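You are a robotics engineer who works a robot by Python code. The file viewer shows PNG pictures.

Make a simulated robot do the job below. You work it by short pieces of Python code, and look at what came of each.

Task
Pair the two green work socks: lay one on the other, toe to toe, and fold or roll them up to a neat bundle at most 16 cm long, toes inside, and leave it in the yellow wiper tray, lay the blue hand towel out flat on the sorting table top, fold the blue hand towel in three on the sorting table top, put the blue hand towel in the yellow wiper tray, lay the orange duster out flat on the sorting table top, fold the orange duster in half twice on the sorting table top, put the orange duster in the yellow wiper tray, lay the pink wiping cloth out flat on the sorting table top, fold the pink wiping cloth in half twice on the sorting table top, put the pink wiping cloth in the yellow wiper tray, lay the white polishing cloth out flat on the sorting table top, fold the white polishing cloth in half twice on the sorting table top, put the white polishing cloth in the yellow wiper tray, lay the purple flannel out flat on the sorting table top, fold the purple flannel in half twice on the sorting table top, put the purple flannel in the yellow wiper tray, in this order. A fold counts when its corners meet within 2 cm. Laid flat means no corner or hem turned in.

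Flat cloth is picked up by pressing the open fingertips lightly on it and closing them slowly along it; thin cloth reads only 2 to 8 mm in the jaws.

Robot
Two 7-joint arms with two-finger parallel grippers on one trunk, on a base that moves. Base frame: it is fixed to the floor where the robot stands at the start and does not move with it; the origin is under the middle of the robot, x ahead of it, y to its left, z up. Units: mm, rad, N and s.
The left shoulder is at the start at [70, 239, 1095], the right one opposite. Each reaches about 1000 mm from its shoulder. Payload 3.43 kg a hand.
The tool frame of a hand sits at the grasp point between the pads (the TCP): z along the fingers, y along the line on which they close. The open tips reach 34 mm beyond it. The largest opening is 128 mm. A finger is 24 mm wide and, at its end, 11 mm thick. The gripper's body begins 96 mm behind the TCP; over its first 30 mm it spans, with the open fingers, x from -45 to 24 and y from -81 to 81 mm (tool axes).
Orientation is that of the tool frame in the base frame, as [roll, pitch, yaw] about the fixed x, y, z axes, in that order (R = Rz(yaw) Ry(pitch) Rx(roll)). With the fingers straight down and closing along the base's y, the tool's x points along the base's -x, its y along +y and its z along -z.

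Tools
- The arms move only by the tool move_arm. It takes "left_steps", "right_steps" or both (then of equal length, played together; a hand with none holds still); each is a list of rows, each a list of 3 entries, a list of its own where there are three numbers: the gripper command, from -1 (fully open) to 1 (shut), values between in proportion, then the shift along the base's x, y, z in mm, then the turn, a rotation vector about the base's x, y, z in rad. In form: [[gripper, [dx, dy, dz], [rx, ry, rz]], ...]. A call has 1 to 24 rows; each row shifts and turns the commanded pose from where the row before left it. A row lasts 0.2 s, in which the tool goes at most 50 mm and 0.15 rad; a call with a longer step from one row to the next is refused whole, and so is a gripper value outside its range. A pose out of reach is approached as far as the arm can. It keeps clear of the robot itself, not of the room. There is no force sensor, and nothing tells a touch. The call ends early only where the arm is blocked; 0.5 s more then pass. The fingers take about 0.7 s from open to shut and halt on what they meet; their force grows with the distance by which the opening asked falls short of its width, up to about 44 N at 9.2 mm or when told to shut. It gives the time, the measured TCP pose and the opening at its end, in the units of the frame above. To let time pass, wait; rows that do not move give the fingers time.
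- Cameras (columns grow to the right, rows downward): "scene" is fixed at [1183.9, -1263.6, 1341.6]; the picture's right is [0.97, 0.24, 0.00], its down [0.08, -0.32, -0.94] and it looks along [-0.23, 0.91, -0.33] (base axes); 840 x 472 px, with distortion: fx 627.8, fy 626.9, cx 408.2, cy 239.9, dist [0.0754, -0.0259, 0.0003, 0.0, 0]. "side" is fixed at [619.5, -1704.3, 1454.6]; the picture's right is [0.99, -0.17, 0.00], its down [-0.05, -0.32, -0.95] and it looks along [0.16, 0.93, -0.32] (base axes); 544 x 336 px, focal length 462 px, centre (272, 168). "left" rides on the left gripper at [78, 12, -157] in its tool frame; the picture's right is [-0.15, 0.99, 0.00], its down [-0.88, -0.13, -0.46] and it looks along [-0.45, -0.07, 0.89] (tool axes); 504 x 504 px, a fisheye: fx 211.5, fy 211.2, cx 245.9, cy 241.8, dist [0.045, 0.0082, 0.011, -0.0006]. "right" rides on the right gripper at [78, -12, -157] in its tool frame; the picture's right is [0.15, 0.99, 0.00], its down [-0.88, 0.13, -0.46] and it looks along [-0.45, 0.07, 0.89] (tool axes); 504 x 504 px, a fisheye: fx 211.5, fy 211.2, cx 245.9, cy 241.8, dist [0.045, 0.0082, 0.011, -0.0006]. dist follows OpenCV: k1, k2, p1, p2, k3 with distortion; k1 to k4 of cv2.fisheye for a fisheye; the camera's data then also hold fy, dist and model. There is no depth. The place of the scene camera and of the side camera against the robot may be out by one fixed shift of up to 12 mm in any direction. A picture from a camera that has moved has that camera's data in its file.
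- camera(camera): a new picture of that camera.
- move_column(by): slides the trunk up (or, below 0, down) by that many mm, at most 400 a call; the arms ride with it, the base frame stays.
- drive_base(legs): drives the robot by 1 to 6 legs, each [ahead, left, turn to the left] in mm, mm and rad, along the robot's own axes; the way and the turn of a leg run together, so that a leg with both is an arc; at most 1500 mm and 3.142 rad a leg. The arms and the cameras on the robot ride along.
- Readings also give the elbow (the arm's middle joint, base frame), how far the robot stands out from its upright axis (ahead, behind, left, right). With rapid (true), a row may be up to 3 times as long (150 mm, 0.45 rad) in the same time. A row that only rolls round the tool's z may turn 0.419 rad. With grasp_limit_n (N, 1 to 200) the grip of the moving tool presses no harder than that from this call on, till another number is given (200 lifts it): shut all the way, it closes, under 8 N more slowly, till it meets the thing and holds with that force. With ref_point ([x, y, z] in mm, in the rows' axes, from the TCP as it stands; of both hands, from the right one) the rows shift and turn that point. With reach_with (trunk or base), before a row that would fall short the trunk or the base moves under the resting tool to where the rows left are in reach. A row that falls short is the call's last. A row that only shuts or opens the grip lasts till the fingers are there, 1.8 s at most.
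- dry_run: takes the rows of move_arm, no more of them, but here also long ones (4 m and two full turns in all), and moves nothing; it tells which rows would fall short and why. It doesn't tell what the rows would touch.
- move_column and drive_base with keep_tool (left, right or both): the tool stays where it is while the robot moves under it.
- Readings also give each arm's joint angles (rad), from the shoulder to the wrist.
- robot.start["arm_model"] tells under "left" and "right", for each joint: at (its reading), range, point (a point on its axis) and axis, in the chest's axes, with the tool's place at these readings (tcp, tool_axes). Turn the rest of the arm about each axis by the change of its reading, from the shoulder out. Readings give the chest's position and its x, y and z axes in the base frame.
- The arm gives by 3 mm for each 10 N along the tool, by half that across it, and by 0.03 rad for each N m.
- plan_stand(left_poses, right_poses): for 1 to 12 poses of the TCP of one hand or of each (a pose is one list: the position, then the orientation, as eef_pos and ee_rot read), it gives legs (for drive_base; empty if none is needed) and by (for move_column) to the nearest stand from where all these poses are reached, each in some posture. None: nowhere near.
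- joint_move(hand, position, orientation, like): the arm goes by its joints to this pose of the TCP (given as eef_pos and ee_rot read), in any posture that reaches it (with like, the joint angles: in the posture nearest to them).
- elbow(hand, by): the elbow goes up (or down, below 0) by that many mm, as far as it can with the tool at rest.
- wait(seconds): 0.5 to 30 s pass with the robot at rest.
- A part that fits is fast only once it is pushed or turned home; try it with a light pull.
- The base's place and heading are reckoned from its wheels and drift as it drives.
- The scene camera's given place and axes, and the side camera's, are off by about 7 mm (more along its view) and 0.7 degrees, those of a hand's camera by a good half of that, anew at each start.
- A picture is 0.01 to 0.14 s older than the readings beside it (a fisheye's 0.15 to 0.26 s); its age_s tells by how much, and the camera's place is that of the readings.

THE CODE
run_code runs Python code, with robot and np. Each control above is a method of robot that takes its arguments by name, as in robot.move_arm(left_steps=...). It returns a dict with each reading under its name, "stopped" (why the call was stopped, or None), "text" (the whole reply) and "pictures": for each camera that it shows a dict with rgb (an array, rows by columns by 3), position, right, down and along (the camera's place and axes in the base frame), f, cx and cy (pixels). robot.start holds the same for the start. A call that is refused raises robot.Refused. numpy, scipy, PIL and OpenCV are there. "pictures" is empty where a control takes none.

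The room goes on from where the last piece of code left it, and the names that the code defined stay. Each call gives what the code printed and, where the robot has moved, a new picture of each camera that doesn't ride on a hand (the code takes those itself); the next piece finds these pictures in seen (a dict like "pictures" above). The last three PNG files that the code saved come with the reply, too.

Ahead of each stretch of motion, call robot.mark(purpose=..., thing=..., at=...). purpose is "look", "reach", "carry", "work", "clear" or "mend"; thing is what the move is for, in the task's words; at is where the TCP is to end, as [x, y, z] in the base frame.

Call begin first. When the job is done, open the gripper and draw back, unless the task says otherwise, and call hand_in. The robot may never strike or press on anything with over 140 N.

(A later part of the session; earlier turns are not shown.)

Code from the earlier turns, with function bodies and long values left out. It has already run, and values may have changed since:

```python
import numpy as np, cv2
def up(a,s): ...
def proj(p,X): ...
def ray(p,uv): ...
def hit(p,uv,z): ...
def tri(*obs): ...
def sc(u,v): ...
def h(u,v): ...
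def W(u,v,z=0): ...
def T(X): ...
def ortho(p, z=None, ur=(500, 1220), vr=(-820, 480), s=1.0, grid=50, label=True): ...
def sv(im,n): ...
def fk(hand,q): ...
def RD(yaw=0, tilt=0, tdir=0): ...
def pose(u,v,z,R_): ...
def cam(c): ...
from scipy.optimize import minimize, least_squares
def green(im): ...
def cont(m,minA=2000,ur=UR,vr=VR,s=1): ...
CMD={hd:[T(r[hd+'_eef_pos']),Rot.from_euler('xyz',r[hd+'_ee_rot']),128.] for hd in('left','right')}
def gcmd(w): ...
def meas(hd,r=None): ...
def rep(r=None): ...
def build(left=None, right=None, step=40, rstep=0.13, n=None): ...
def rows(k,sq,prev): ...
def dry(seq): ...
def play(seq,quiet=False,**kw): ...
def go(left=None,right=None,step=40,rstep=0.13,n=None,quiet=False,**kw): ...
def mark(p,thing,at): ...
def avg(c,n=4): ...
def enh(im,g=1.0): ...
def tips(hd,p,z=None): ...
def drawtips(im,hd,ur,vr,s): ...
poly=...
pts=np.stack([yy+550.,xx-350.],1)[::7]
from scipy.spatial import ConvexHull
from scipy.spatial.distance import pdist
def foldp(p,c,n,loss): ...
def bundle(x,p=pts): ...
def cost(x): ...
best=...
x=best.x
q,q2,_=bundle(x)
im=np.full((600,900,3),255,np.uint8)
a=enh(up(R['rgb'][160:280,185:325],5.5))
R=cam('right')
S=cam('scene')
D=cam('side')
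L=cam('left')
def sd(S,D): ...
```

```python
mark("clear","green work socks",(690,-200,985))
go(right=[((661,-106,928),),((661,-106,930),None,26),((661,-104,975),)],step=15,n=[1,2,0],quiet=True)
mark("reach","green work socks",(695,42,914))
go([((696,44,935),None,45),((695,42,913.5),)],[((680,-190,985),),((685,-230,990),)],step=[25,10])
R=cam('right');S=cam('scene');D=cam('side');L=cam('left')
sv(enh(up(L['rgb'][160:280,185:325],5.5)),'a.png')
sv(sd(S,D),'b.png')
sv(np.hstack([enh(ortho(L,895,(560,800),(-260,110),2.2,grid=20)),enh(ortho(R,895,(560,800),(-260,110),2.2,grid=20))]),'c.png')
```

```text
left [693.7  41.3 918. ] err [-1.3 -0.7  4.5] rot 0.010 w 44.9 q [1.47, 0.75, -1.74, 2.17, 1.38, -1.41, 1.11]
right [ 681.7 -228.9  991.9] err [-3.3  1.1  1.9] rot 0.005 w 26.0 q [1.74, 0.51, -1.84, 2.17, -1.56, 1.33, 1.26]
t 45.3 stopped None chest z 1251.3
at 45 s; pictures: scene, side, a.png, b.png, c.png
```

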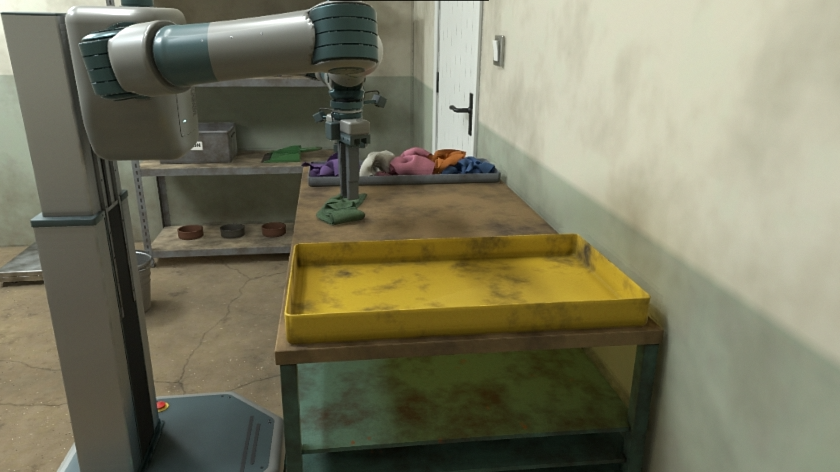

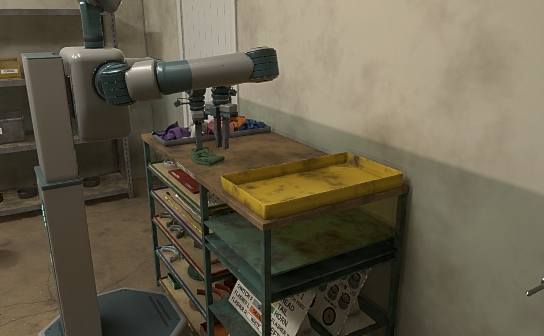

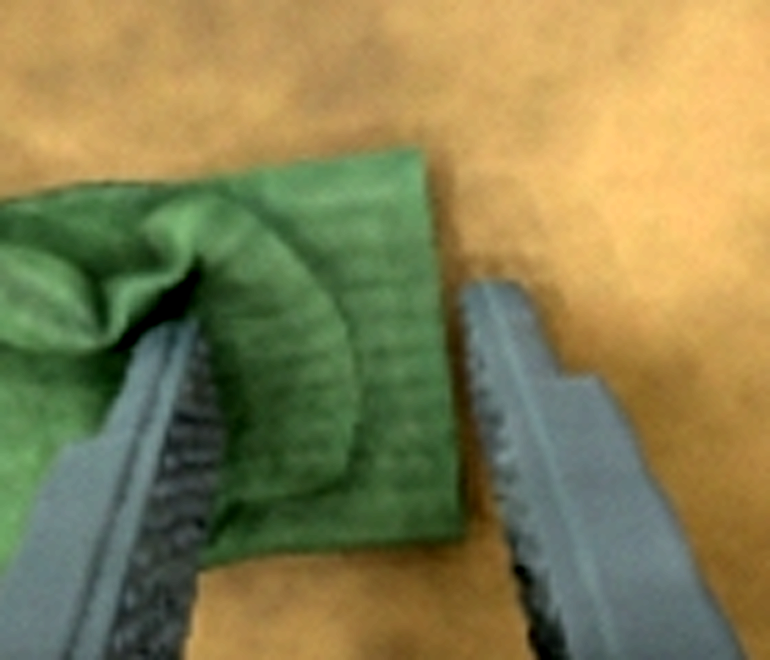

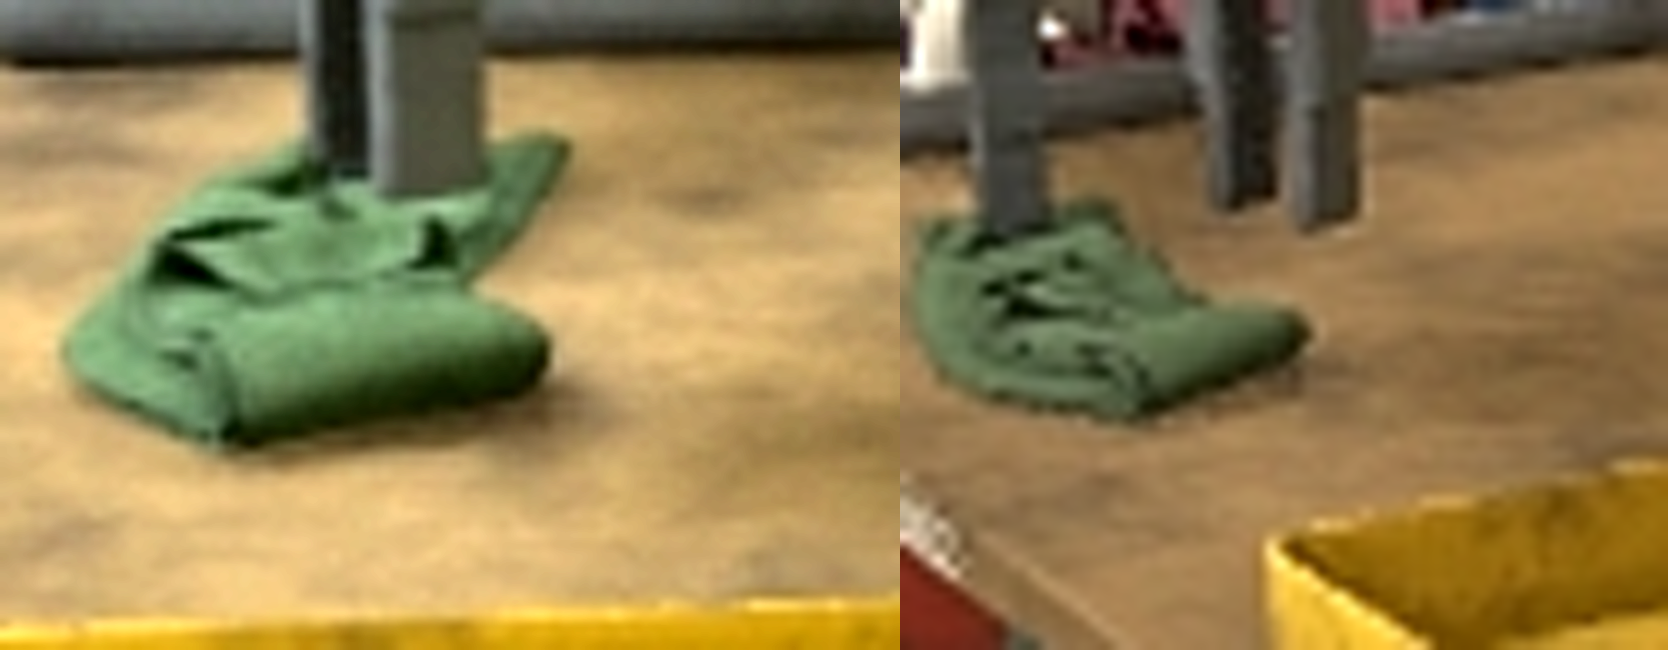

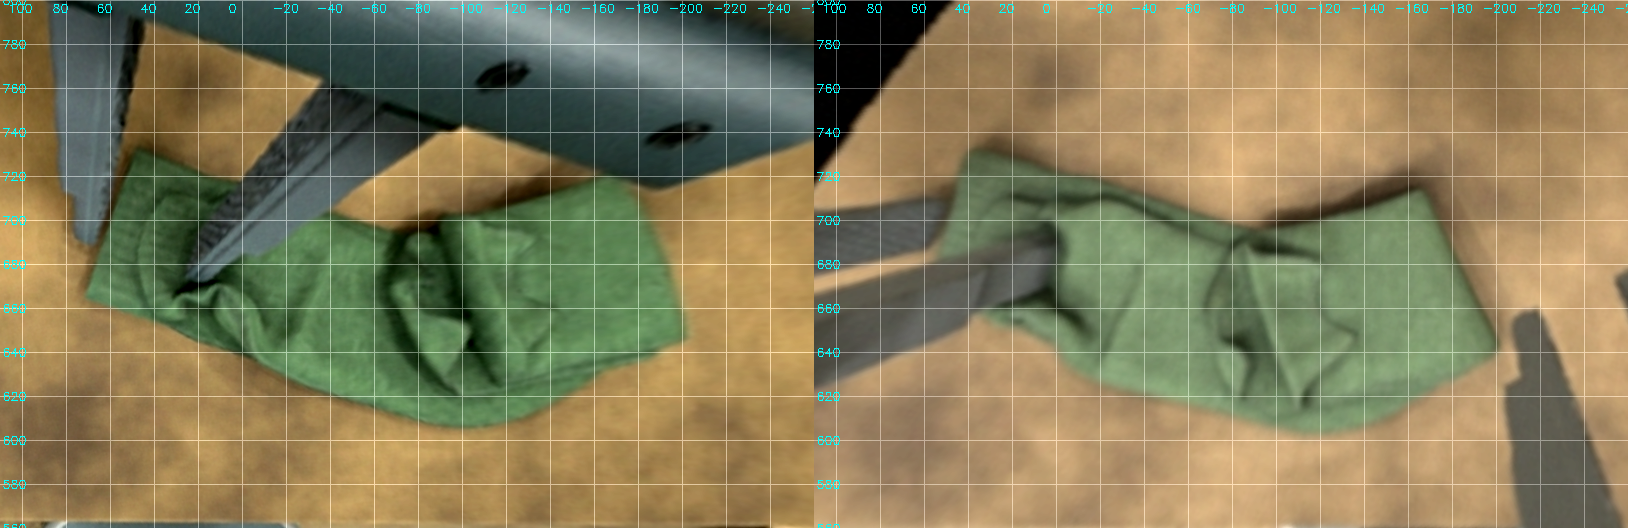

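```python
mark("work","green work socks",(655,-140,950))
go([((688,22,913.5),None,0)],[((680,-330,1000),RD(-2.0),70)],n=[7])
L=cam('left'); sv(enh(up(L['rgb'][160:280,185:325],5.5)),'a.png')
assert meas('left')[2]>3.6
go([((686,14,945),),((680,-15,978),RD(-0.25)),((671,-62,996),RD(-0.15)),((663,-108,985),RD(-0.08)),((658,-140,956),RD(-0.03))],
   [((675,-365,1005),RD(-1.75),110),((675,-370,1005),RD(-1.57),128)],step=18)
R=cam('right');S=cam('scene');D=cam('side');L=cam('left')
sv(sd(S,D),'b.png')
sv(np.hstack([enh(ortho(L,900,(560,800),(-260,20),2.8,grid=20)),enh(ortho(R,900,(560,800),(-260,20),2.8,grid=20))]),'c.png')
```

```text
left [686.6  23.6 917.9] err [-1.4  1.6  4.4] rot 0.005 w 3.0 q [1.46, 0.7, -1.73, 2.18, 1.37, -1.42, 1.17]
right [ 676.3 -329.5 1000.5] err [-3.7  0.5  0.5] rot 0.009 w 70.5 q [1.77, 0.77, -1.87, 2.26, -1.56, 1.36, 0.32]
t 47.4 stopped None chest z 1251.7
Traceback (most recent call last):
  File "code22", line 5, in <module>
    assert meas('left')[2]>3.6
           ^^^^^^^^^^^^^^^^^^^
AssertionError
at 47 s; pictures: scene, side, a.png
```

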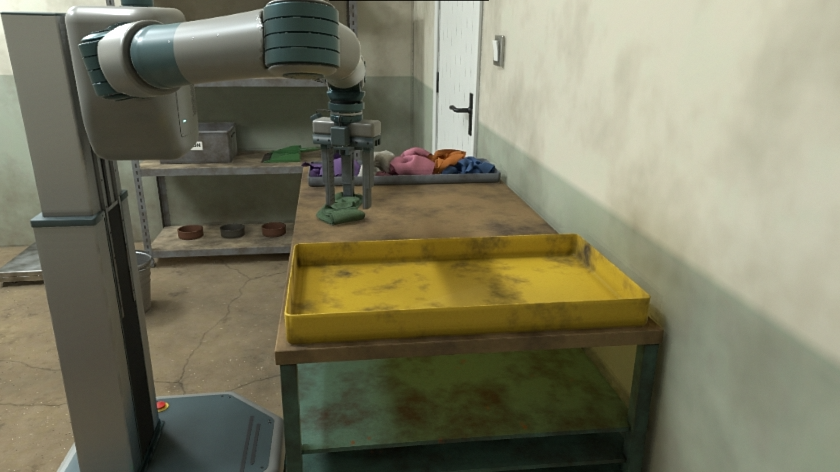

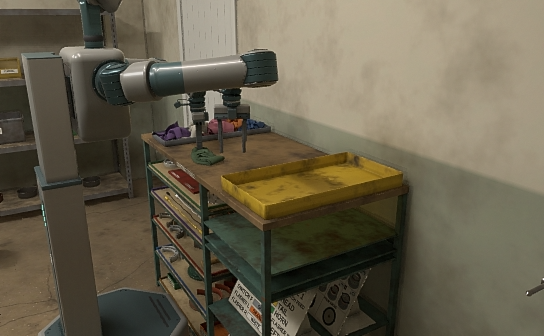

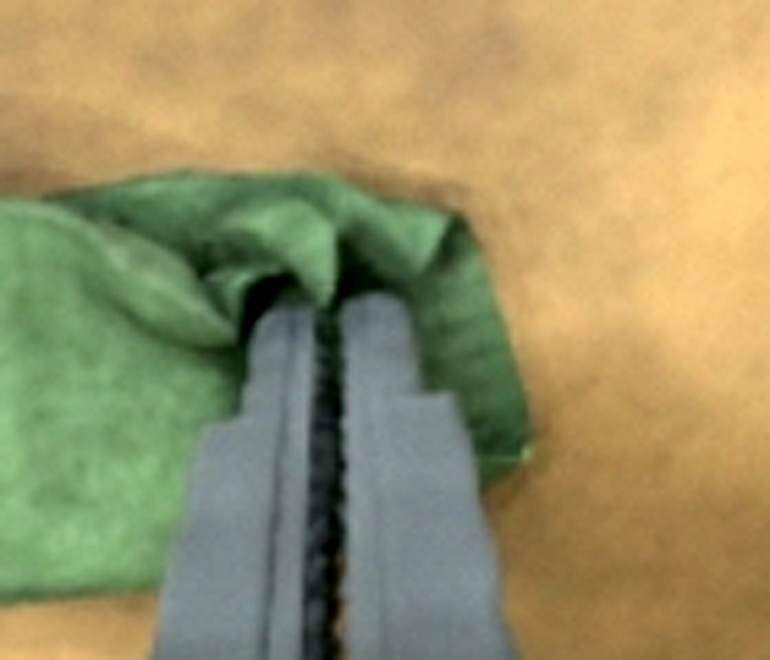

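```python
go([((686,14,945),),((682,-5,968),RD(-0.27))],[((675,-365,1005),RD(-1.75),110),((675,-370,1005),RD(-1.57),128)],step=18)
R=cam('right');S=cam('scene');D=cam('side');L=cam('left')
sv(sd(S,D),'b.png')
sv(np.hstack([enh(up(L['rgb'][130:330,150:370],3.4)),enh(up(R['rgb'][0:200,130:350],3.4))]),'a.png')
```

```text
left [680.5  -6.1 969.3] err [-1.5 -1.1  1.3] rot 0.005 w 3.0 q [1.54, 0.64, -1.67, 2.21, 1.48, -1.49, 1.3]
right [ 671.3 -368.9 1005.7] err [-3.7  1.1  0.7] rot 0.006 w 127.6 q [1.78, 0.88, -1.86, 2.29, -1.56, 1.39, -0.19]
t 48.9 stopped None chest z 1252.3
at 49 s; pictures: scene, side, b.png, a.png
```

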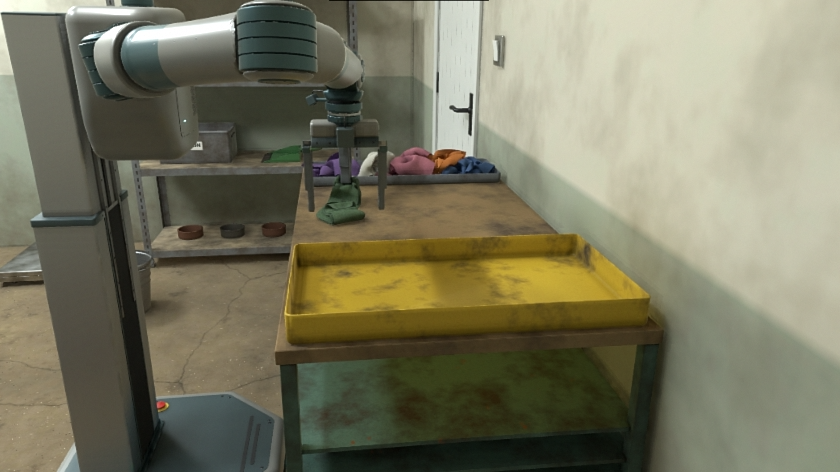

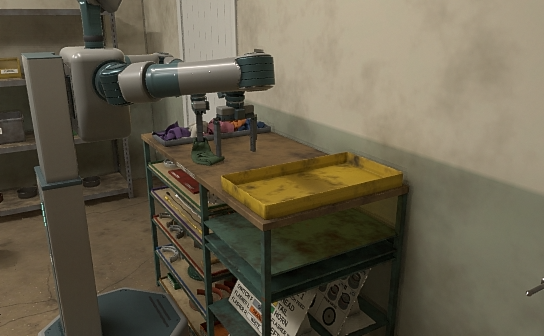

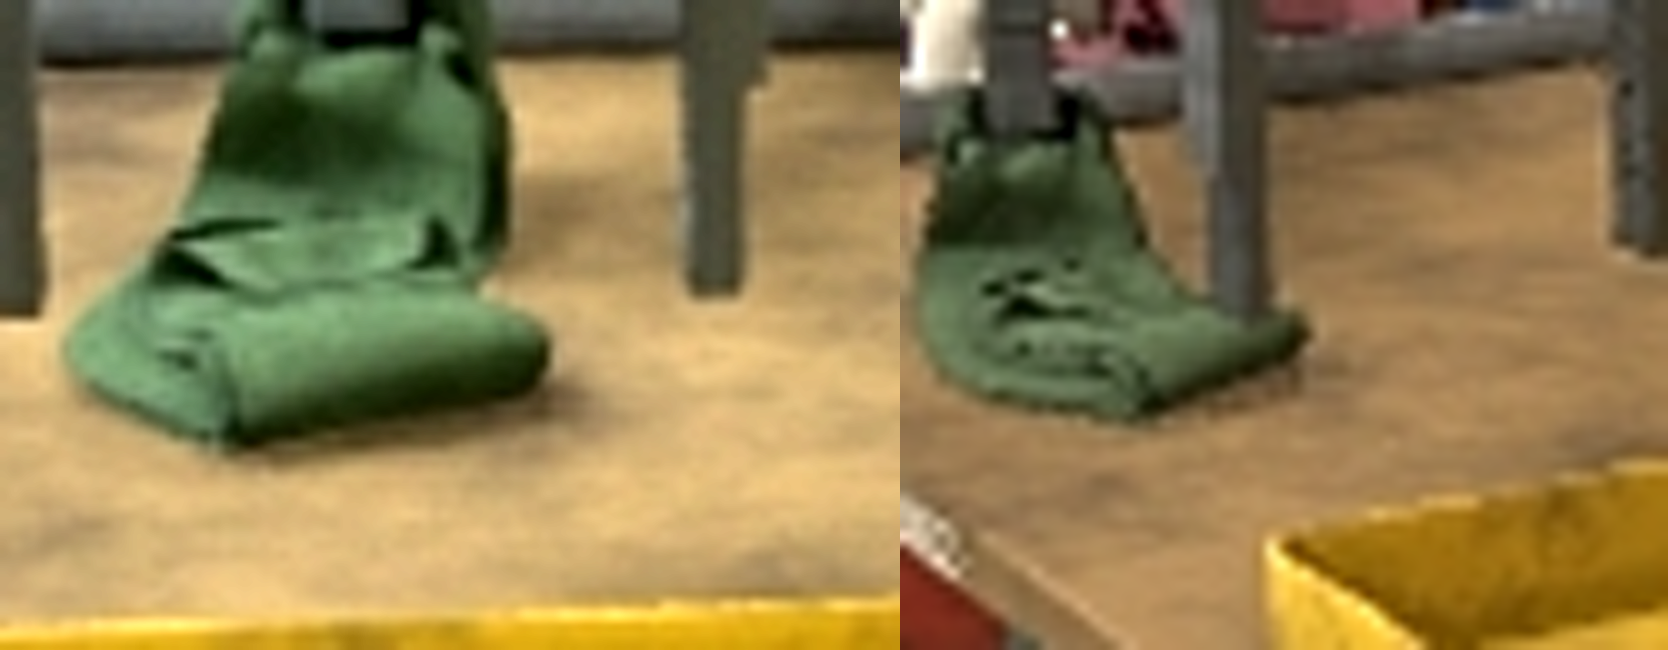

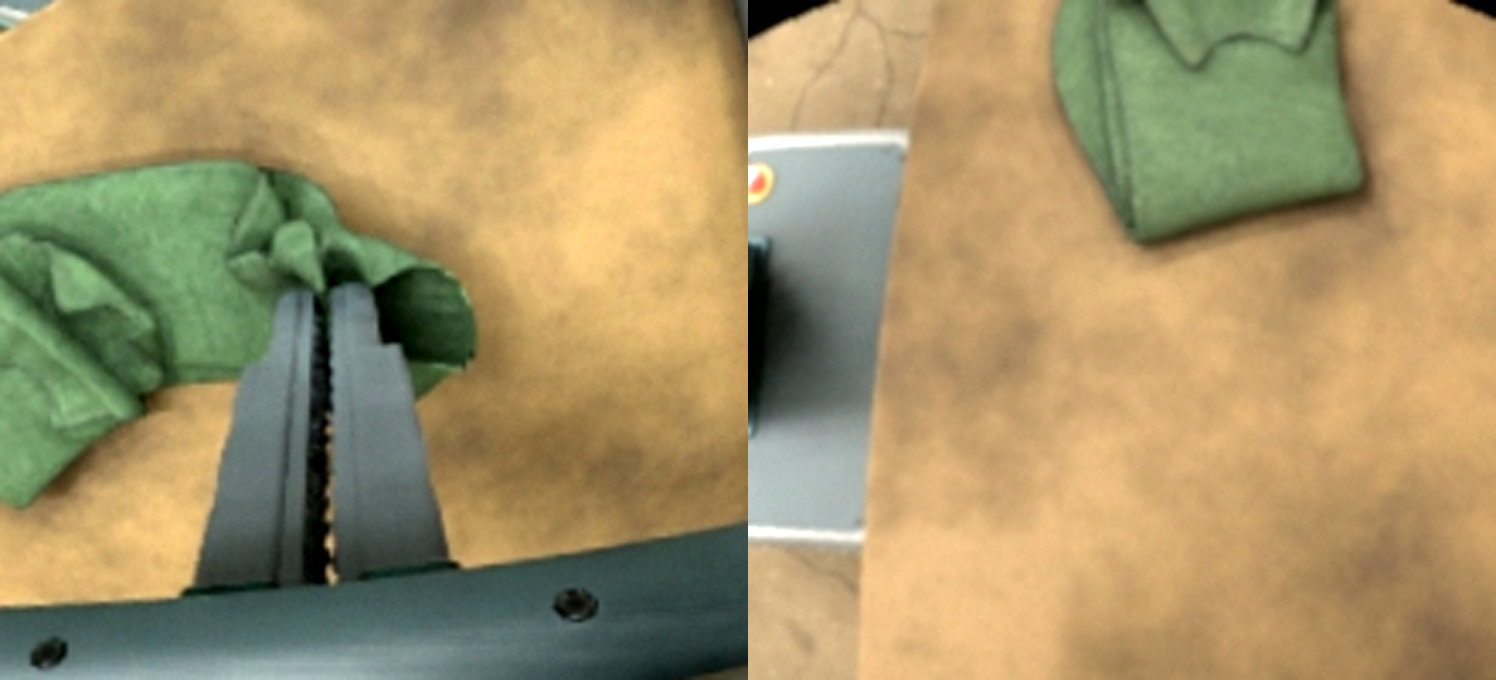

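```python
def tp(u,v,z,R_,w=None):
    return (np.array([u,v,z],float)-34*T(R_.apply([0,0,1])),R_,w)
hp=np.pi/2
sq=build([tp(672,-50,958,RD(-0.17,.2,hp)),tp(664,-98,950,RD(-0.08,.45,hp)),tp(658,-132,920,RD(-0.02,.6,hp))],
   [((675,-420,1010),),((675,-450,1015),)],step=18)
print(dry(sq)); play(sq)
R=cam('right');S=cam('scene');D=cam('side');L=cam('left')
sv(sd(S,D),'b.png')
sv(np.hstack([enh(up(L['rgb'][130:330,150:370],3.4)),enh(up(R['rgb'][0:200,130:350],3.4))]),'a.png')
sv(enh(ortho(L,900,(560,800),(-260,20),2.8,grid=20)),'c.png')
```

```text
every row is in reach
left [ 656.4 -152.4  949.5] err [-1.6 -1.2  1.4] rot 0.005 w 3.3 q [1.67, -0.11, -1.94, 1.76, 1.75, -1.75, 1.8]
right [ 670.6 -450.4 1014.4] err [-4.4 -0.4 -0.6] rot 0.006 w 127.6 q [1.82, 1.08, -1.86, 2.27, -1.52, 1.45, -0.4]
t 52.0 stopped None chest z 1245.1
at 52 s; pictures: scene, side, b.png, a.png, c.png
```

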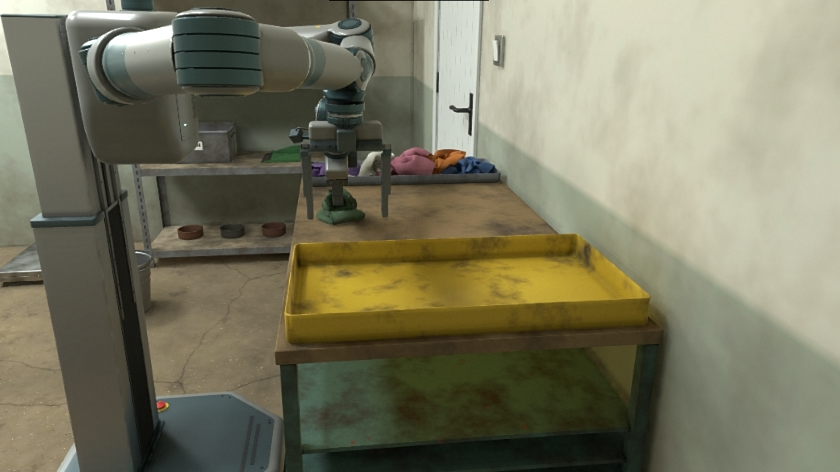

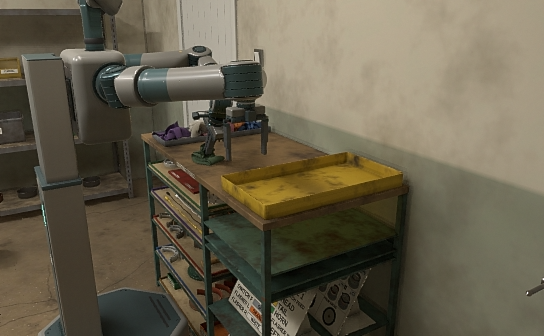

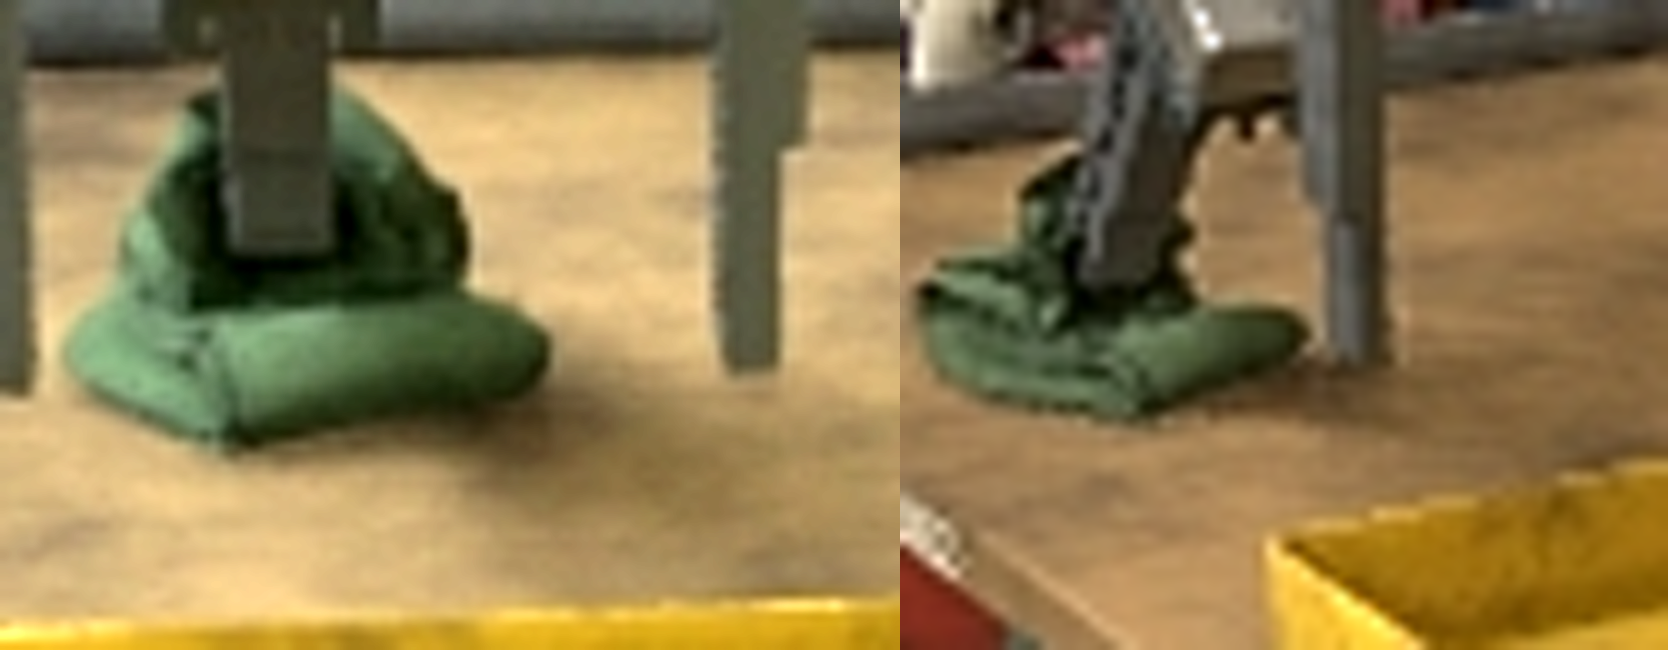

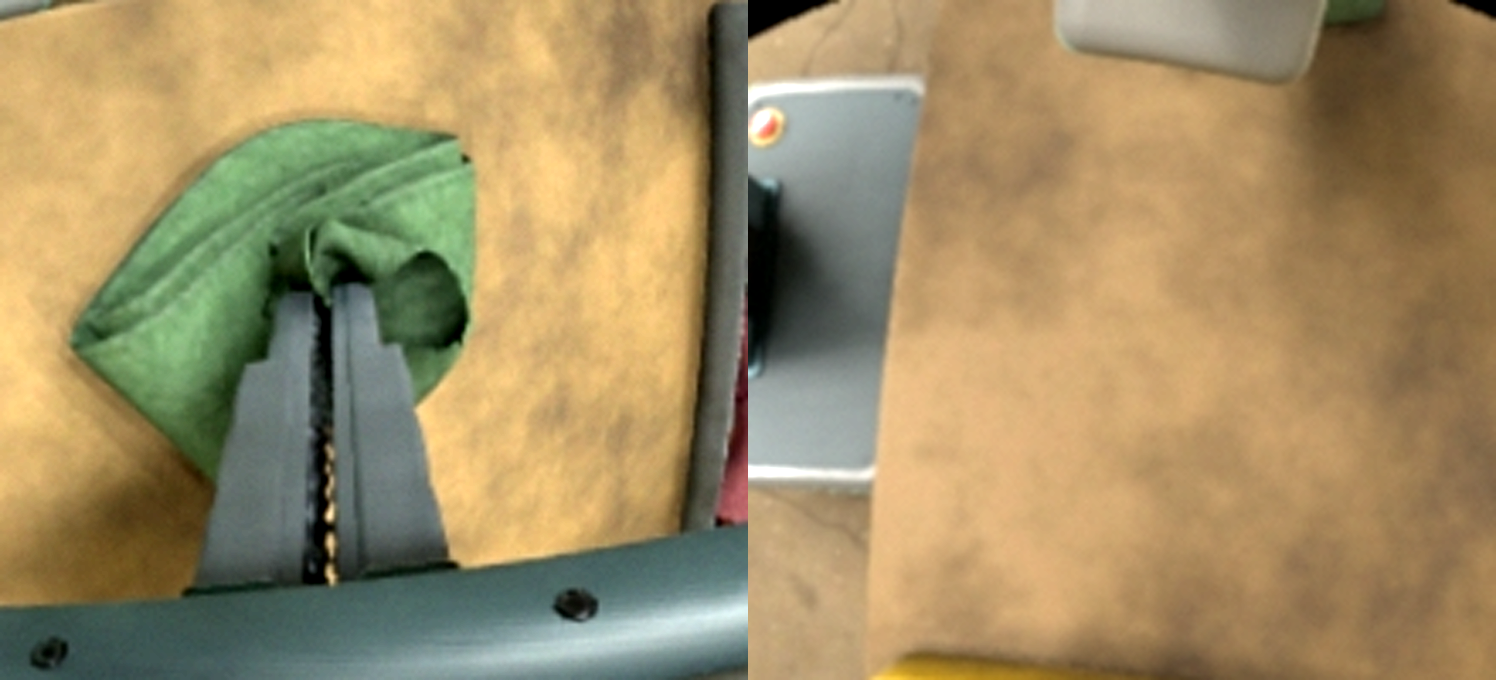

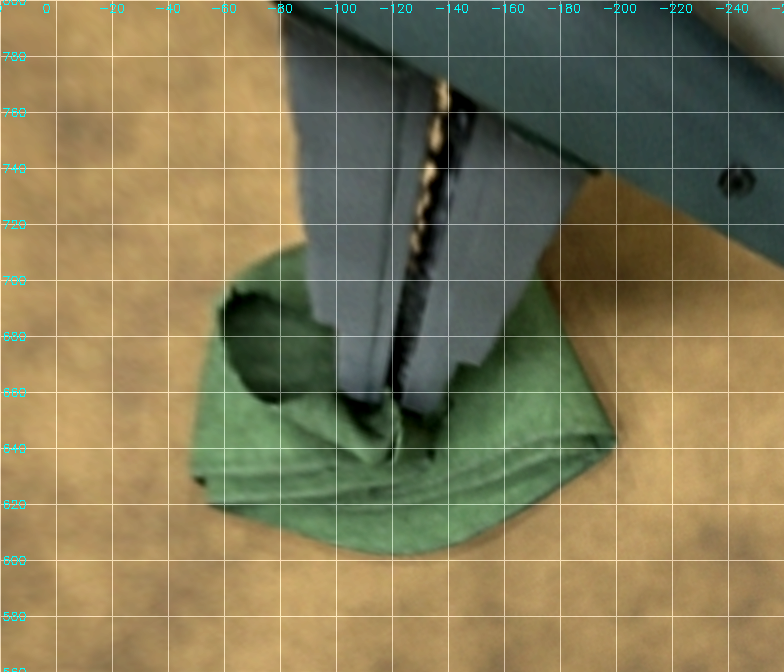

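```python
Rt=RD(-0.02,.6,hp)
go([tp(657,-158,916,Rt)],step=10,quiet=True)
mark("clear","green work socks",(680,60,1060))
go([tp(657,-162,916,Rt,26),tp(657,-182,950,Rt),tp(660,-150,1000,RD(0,.3,hp)),((680,30,1060),RD(0),50)],step=[10,14,30,40],n=[3,0,0,0])
R=cam('right');S=cam('scene');D=cam('side');L=avg('left')
sv(sd(S,D),'b.png')
sv(np.hstack([enh(ortho(L,900,(560,800),(-260,20),2.8,grid=20)),enh(ortho(R,900,(560,800),(-260,20),2.8,grid=20))]),'c.png')
```

```text
PROBLEM t: 55.4
left_eef_pos: [680.2, 61.8, 957.2]
left_ee_rot: [2.544, -0.01, -2.79]
left_gripper_width: 26.2
left_joint angles: [1.67, -0.18, -1.916, 1.665, 1.773, -1.782, 1.782]
left_elbow: [652.1, 248.0, 1277.2]
left hand out of reach, approached as far as the arm can: row 5 (row 5: the arm would meet the other arm; short by 13.0 mm and 0.0 rad)
right_eef_pos: [788.1, -176.6, 1014.5]
right_ee_rot: [-3.136, -0.001, 1.942]
right_gripper_width: 127.6
right_joint angles: [1.826, 1.084, -1.857, 2.267, -1.52, 1.449, -0.405]
right_elbow: [739.1, -508.5, 1292.0]
left joints allow a turn about the tool's z of: [4.712, -1.222]
trunk travel left (down, up): [-725.0, 215.0]
robot x, y, heading: [248.4, -53.0, 0.371]
stands out: [559.0, 299.0, 306.0, 681.0]
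chest position: [251.6, -53.6, 1245.1]
chest axes: [[0.9315, 0.3637, -0.0036], [-0.3637, 0.9315, 0.0024], [0.0042, -0.0009, 1.0]]
left [ 656.3 -189.   957.2] err [ -23.7 -219.  -102.8] rot 0.598 w 26.2 q [1.67, -0.18, -1.92, 1.66, 1.77, -1.78, 1.78]
right [ 670.5 -450.3 1014.5] err [-4.5 -0.3 -0.5] rot 0.006 w 127.6 q [1.83, 1.08, -1.86, 2.27, -1.52, 1.45, -0.4]
t 55.4 stopped None chest z 1245.1
Traceback (most recent call last):
  File "code25", line 5, in <module>
    go([tp(657,-162,916,Rt,26),tp(657,-182,950,Rt),tp(660,-150,1000,RD(0,.3,hp)),((680,30,1060),RD(0),50)],step=[10,14,30,40],n=[3,0,0,0])
    ~~^^^^^^^^^^^^^^^^^^^^^^^^^^^^^^^^^^^^^^^^^^^^^^^^^^^^^^^^^^^^^^^^^^^^^^^^^^^^^^^^^^^^^^^^^^^^^^^^^^^^^^^^^^^^^^^^^^^^^^^^^^^^^^^^^^^^
  File "code6", line 71, in go
    def go(left=None,right=None,step=40,rstep=0.13,n=None,quiet=False,**kw): return play(build(left,right,step,rstep,n),quiet,**kw)
                                                                                    ~~~~^^^^^^^^^^^^^^^^^^^^^^^^^^^^^^^^^^^^^^^^^^^
  File "code6", line 68, in play
    raise RuntimeError('stopped')
RuntimeError: stopped
at 55 s; pictures: scene, side
```

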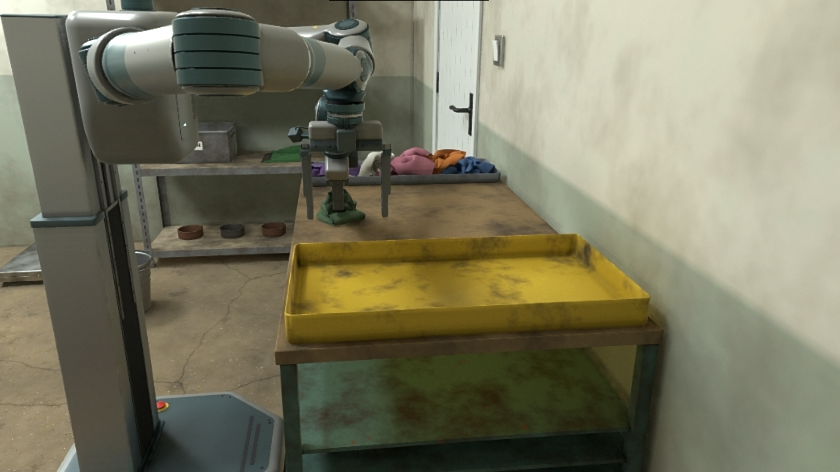

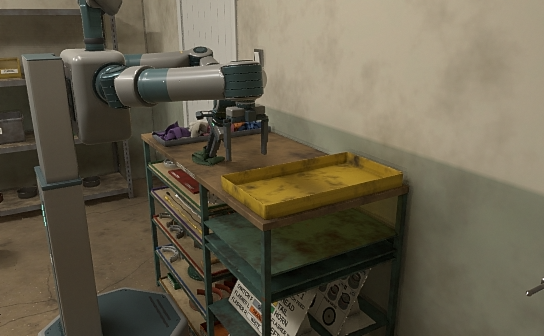

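```python
CMD['left'][2]=26; CMD['left'][0]=CMD['left'][0]+np.array([1.5,0,-1])
mark("clear","green work socks",(680,30,1060))
sq=build([tp(658,-176,960,RD(0,.42,hp)),tp(660,-150,1000,RD(0,.2,hp)),((680,30,1060),RD(0),50)],step=[14,30,40])
print(dry(sq)); play(sq)
R=cam('right');S=cam('scene');D=cam('side');L=avg('left')
sv(sd(S,D),'b.png')
sv(np.hstack([enh(ortho(L,900,(560,800),(-260,20),2.8,grid=20)),enh(ortho(R,900,(560,800),(-260,20),2.8,grid=20))]),'c.png')
```

```text
every row is in reach
left [ 679.    31.9 1060.4] err [-1.   1.9  0.4] rot 0.005 w 50.0 q [1.78, 0.74, -1.66, 2.24, 1.72, -1.52, 1.48]
right [ 671.4 -450.7 1013.9] err [-3.6 -0.7 -1.1] rot 0.006 w 127.6 q [1.83, 1.09, -1.86, 2.26, -1.52, 1.45, -0.41]
t 58.0 stopped None chest z 1242.7
at 58 s; pictures: scene, side, b.png, c.png
```

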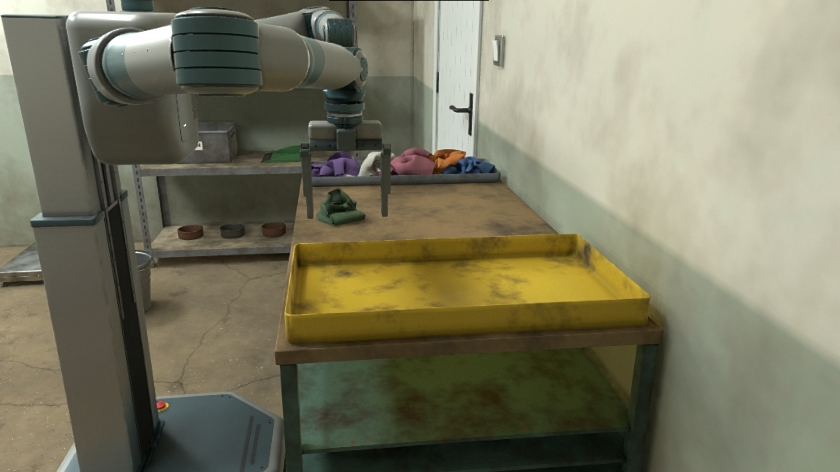

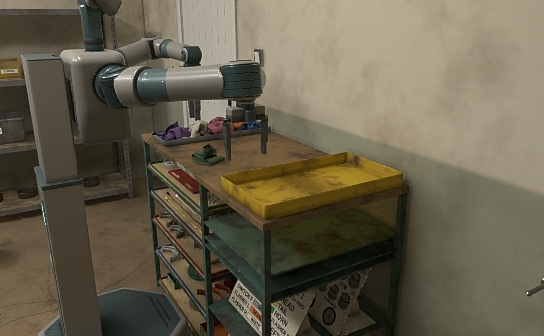

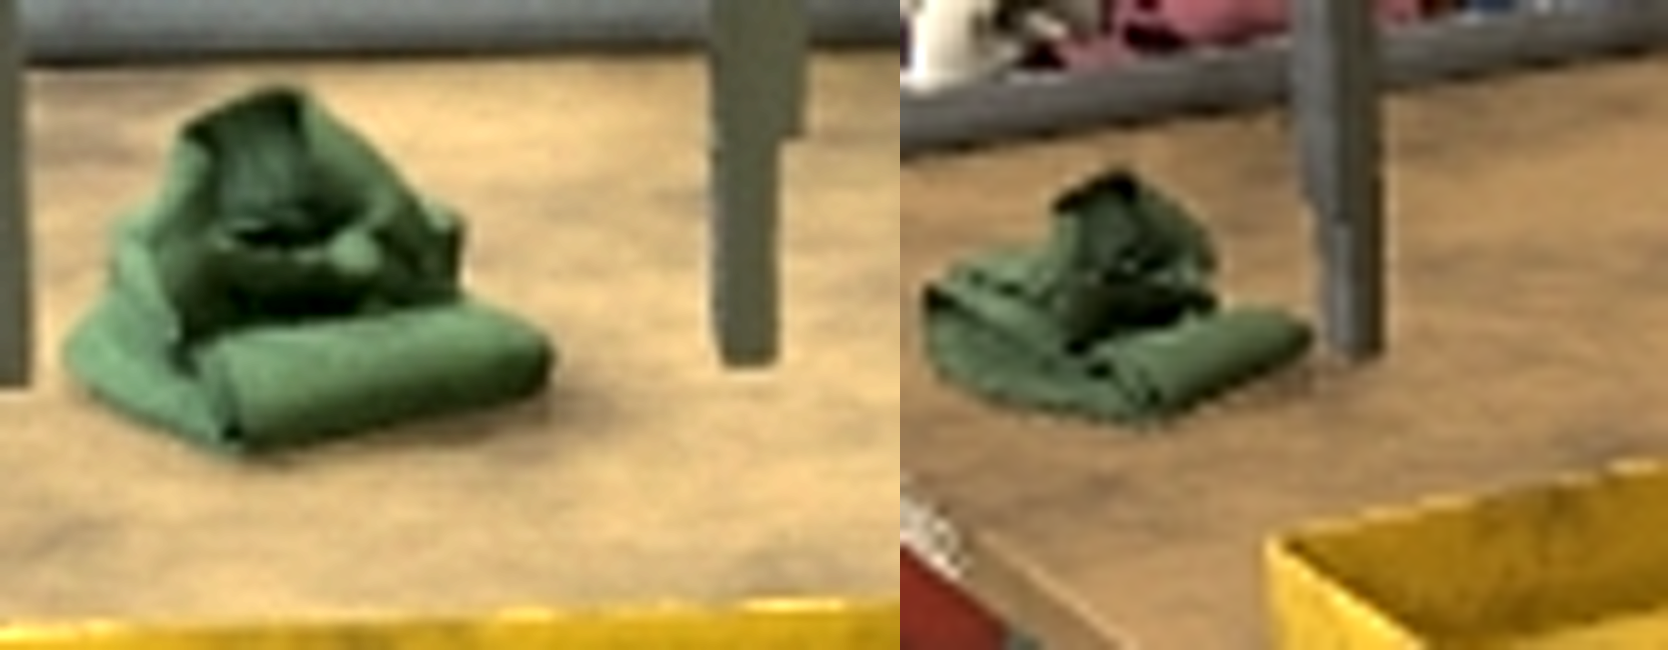

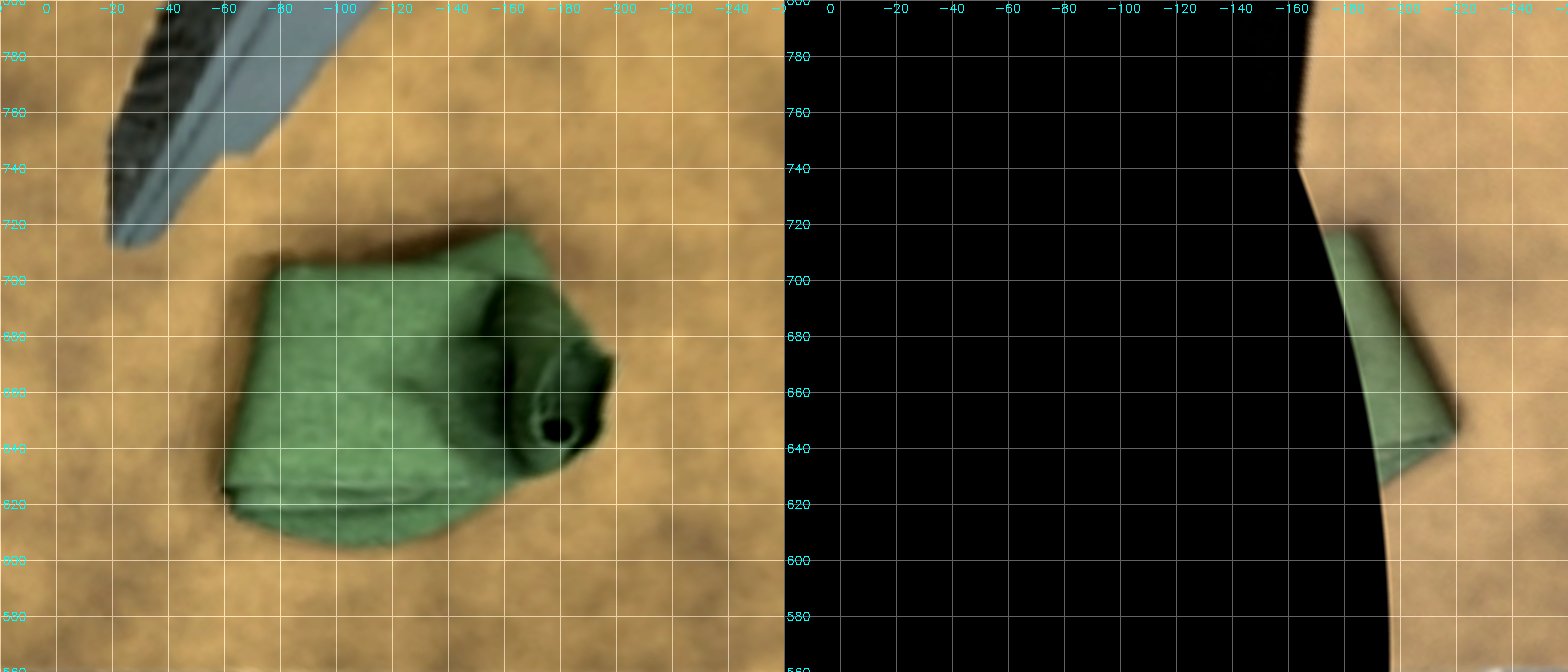

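```python
mark("work","green work socks",(660,-182,942))
sq=build([((800,170,1120),RD(0,.2),60),((930,235,1130),RD(0,.4),60),None,None,None],
  [((668,-280,1018),None,60),((660,-112,1012),None,14),((660,-120,970),),((660,-168,962),),((660,-180,940),)],step=[40,40,20,14,10])
print(dry(sq)); play(sq)
R=cam('right');S=cam('scene');D=cam('side');L=avg('left')
sv(sd(S,D),'b.png')
sv(enh(ortho(R,900,(560,800),(-260,20),2.8,grid=20)),'c.png')
sv(up(L['rgb'],2),'a.png')
```

```text
every row is in reach
left [ 927.9  235.2 1130. ] err [-2.1  0.2  0. ] rot 0.004 w 60.3 q [1.78, 0.93, -1.6, 1.63, 1.44, -1.39, 0.72]
right [ 656.5 -177.9  940.6] err [-3.5  2.1  0.6] rot 0.004 w 13.6 q [1.66, 0.37, -1.88, 2.16, -1.66, 1.3, 0.22]
t 63.3 stopped None chest z 1245.9
at 63 s; pictures: scene, side, b.png, c.png, a.png
```

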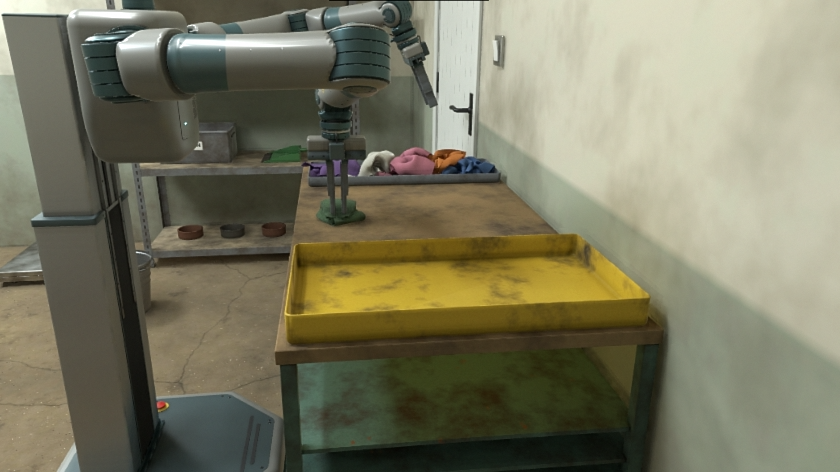

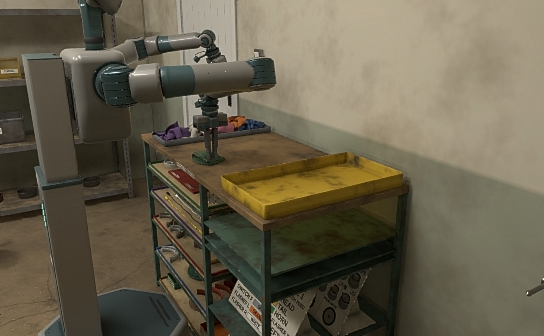

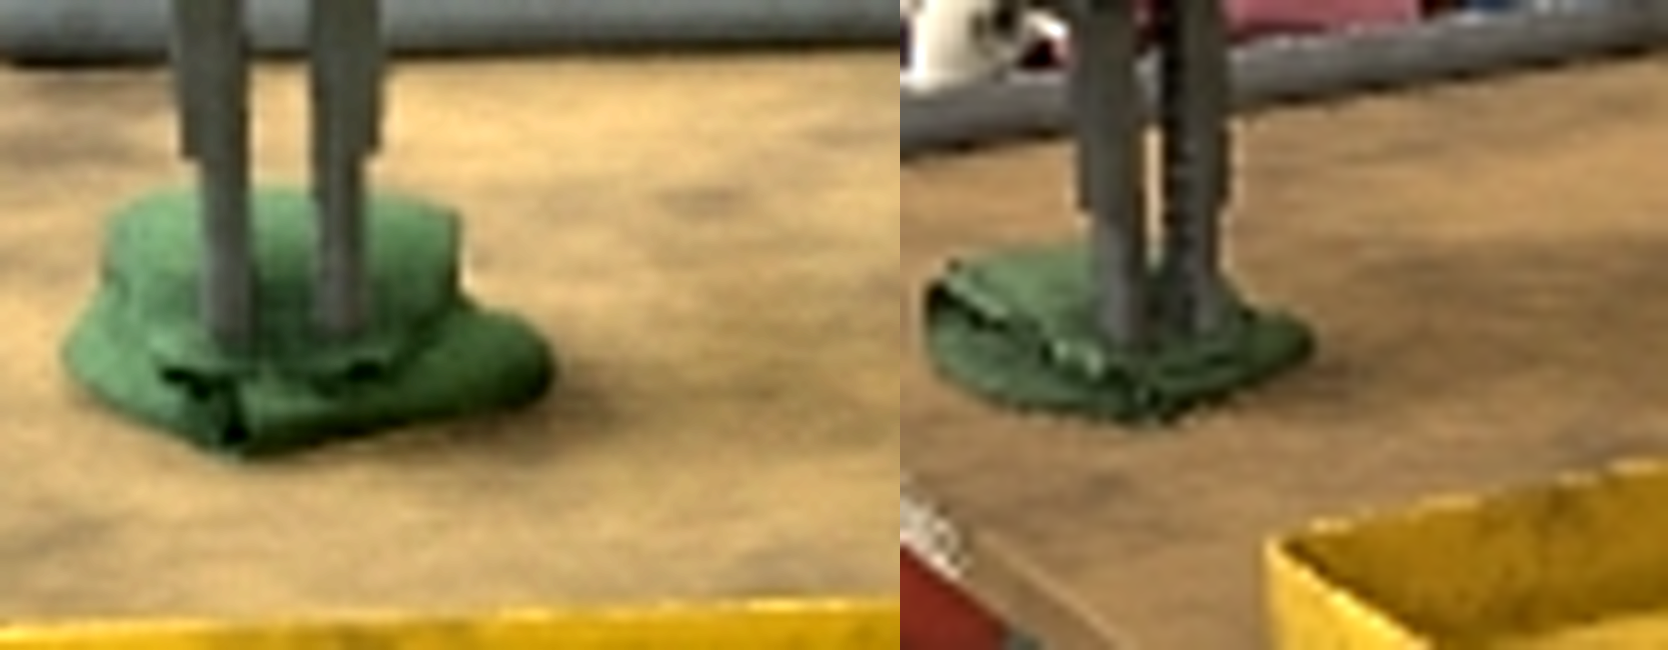

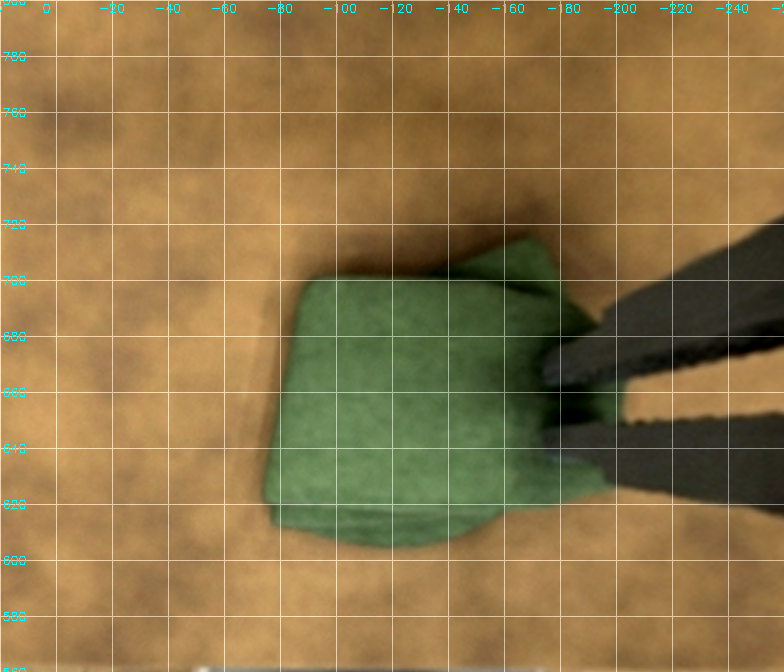

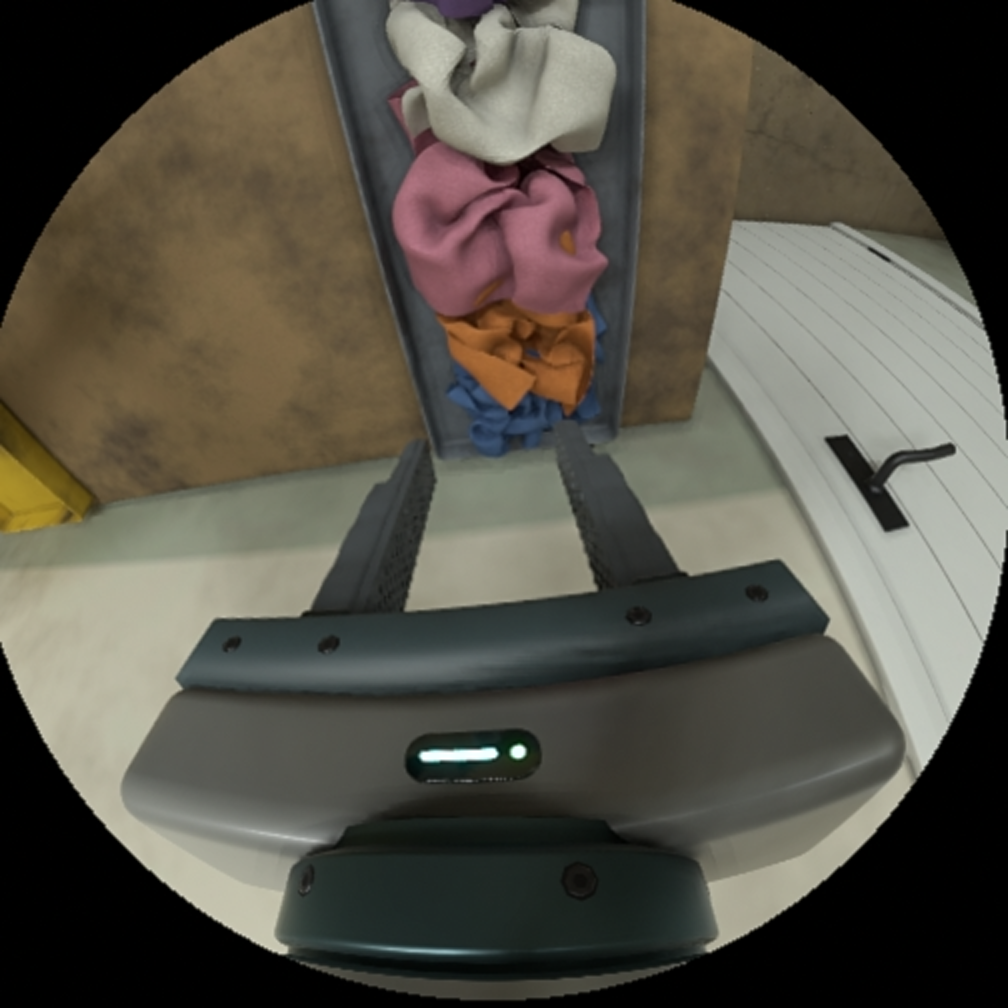

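```python
mark("reach","green work socks",(656,-138,917))
go(right=[((660,-176,965),),((657,-138,968),None,126),((657,-138,917),)],step=[15,15,17],n=[0,4,0],quiet=True)
R=cam('right'); a=enh(ortho(R,900,(560,800),(-260,20),2.8,grid=20))
go(right=[((657,-138,917.2),None,48)],n=[7],quiet=True)
mark("carry","green work socks",(1050,-535,925))
go(right=[((660,-140,965),)],step=16)
R=cam('right');S=cam('scene');D=cam('side')
sv(sd(S,D),'b.png')
sv(np.hstack([a,enh(ortho(R,950,(560,800),(-260,20),2.8,grid=20))]),'c.png')
```

```text
left [ 927.9  235.4 1130. ] err [-2.1  0.4  0. ] rot 0.004 w 60.3 q [1.8, 0.93, -1.63, 1.63, 1.45, -1.38, 0.72]
right [ 657.2 -138.2  966. ] err [-2.8  1.8  1. ] rot 0.004 w 48.5 q [1.69, 0.28, -1.82, 2.1, -1.58, 1.33, 0.24]
t 69.6 stopped None chest z 1243.4
at 70 s; pictures: scene, side, b.png, c.png
```

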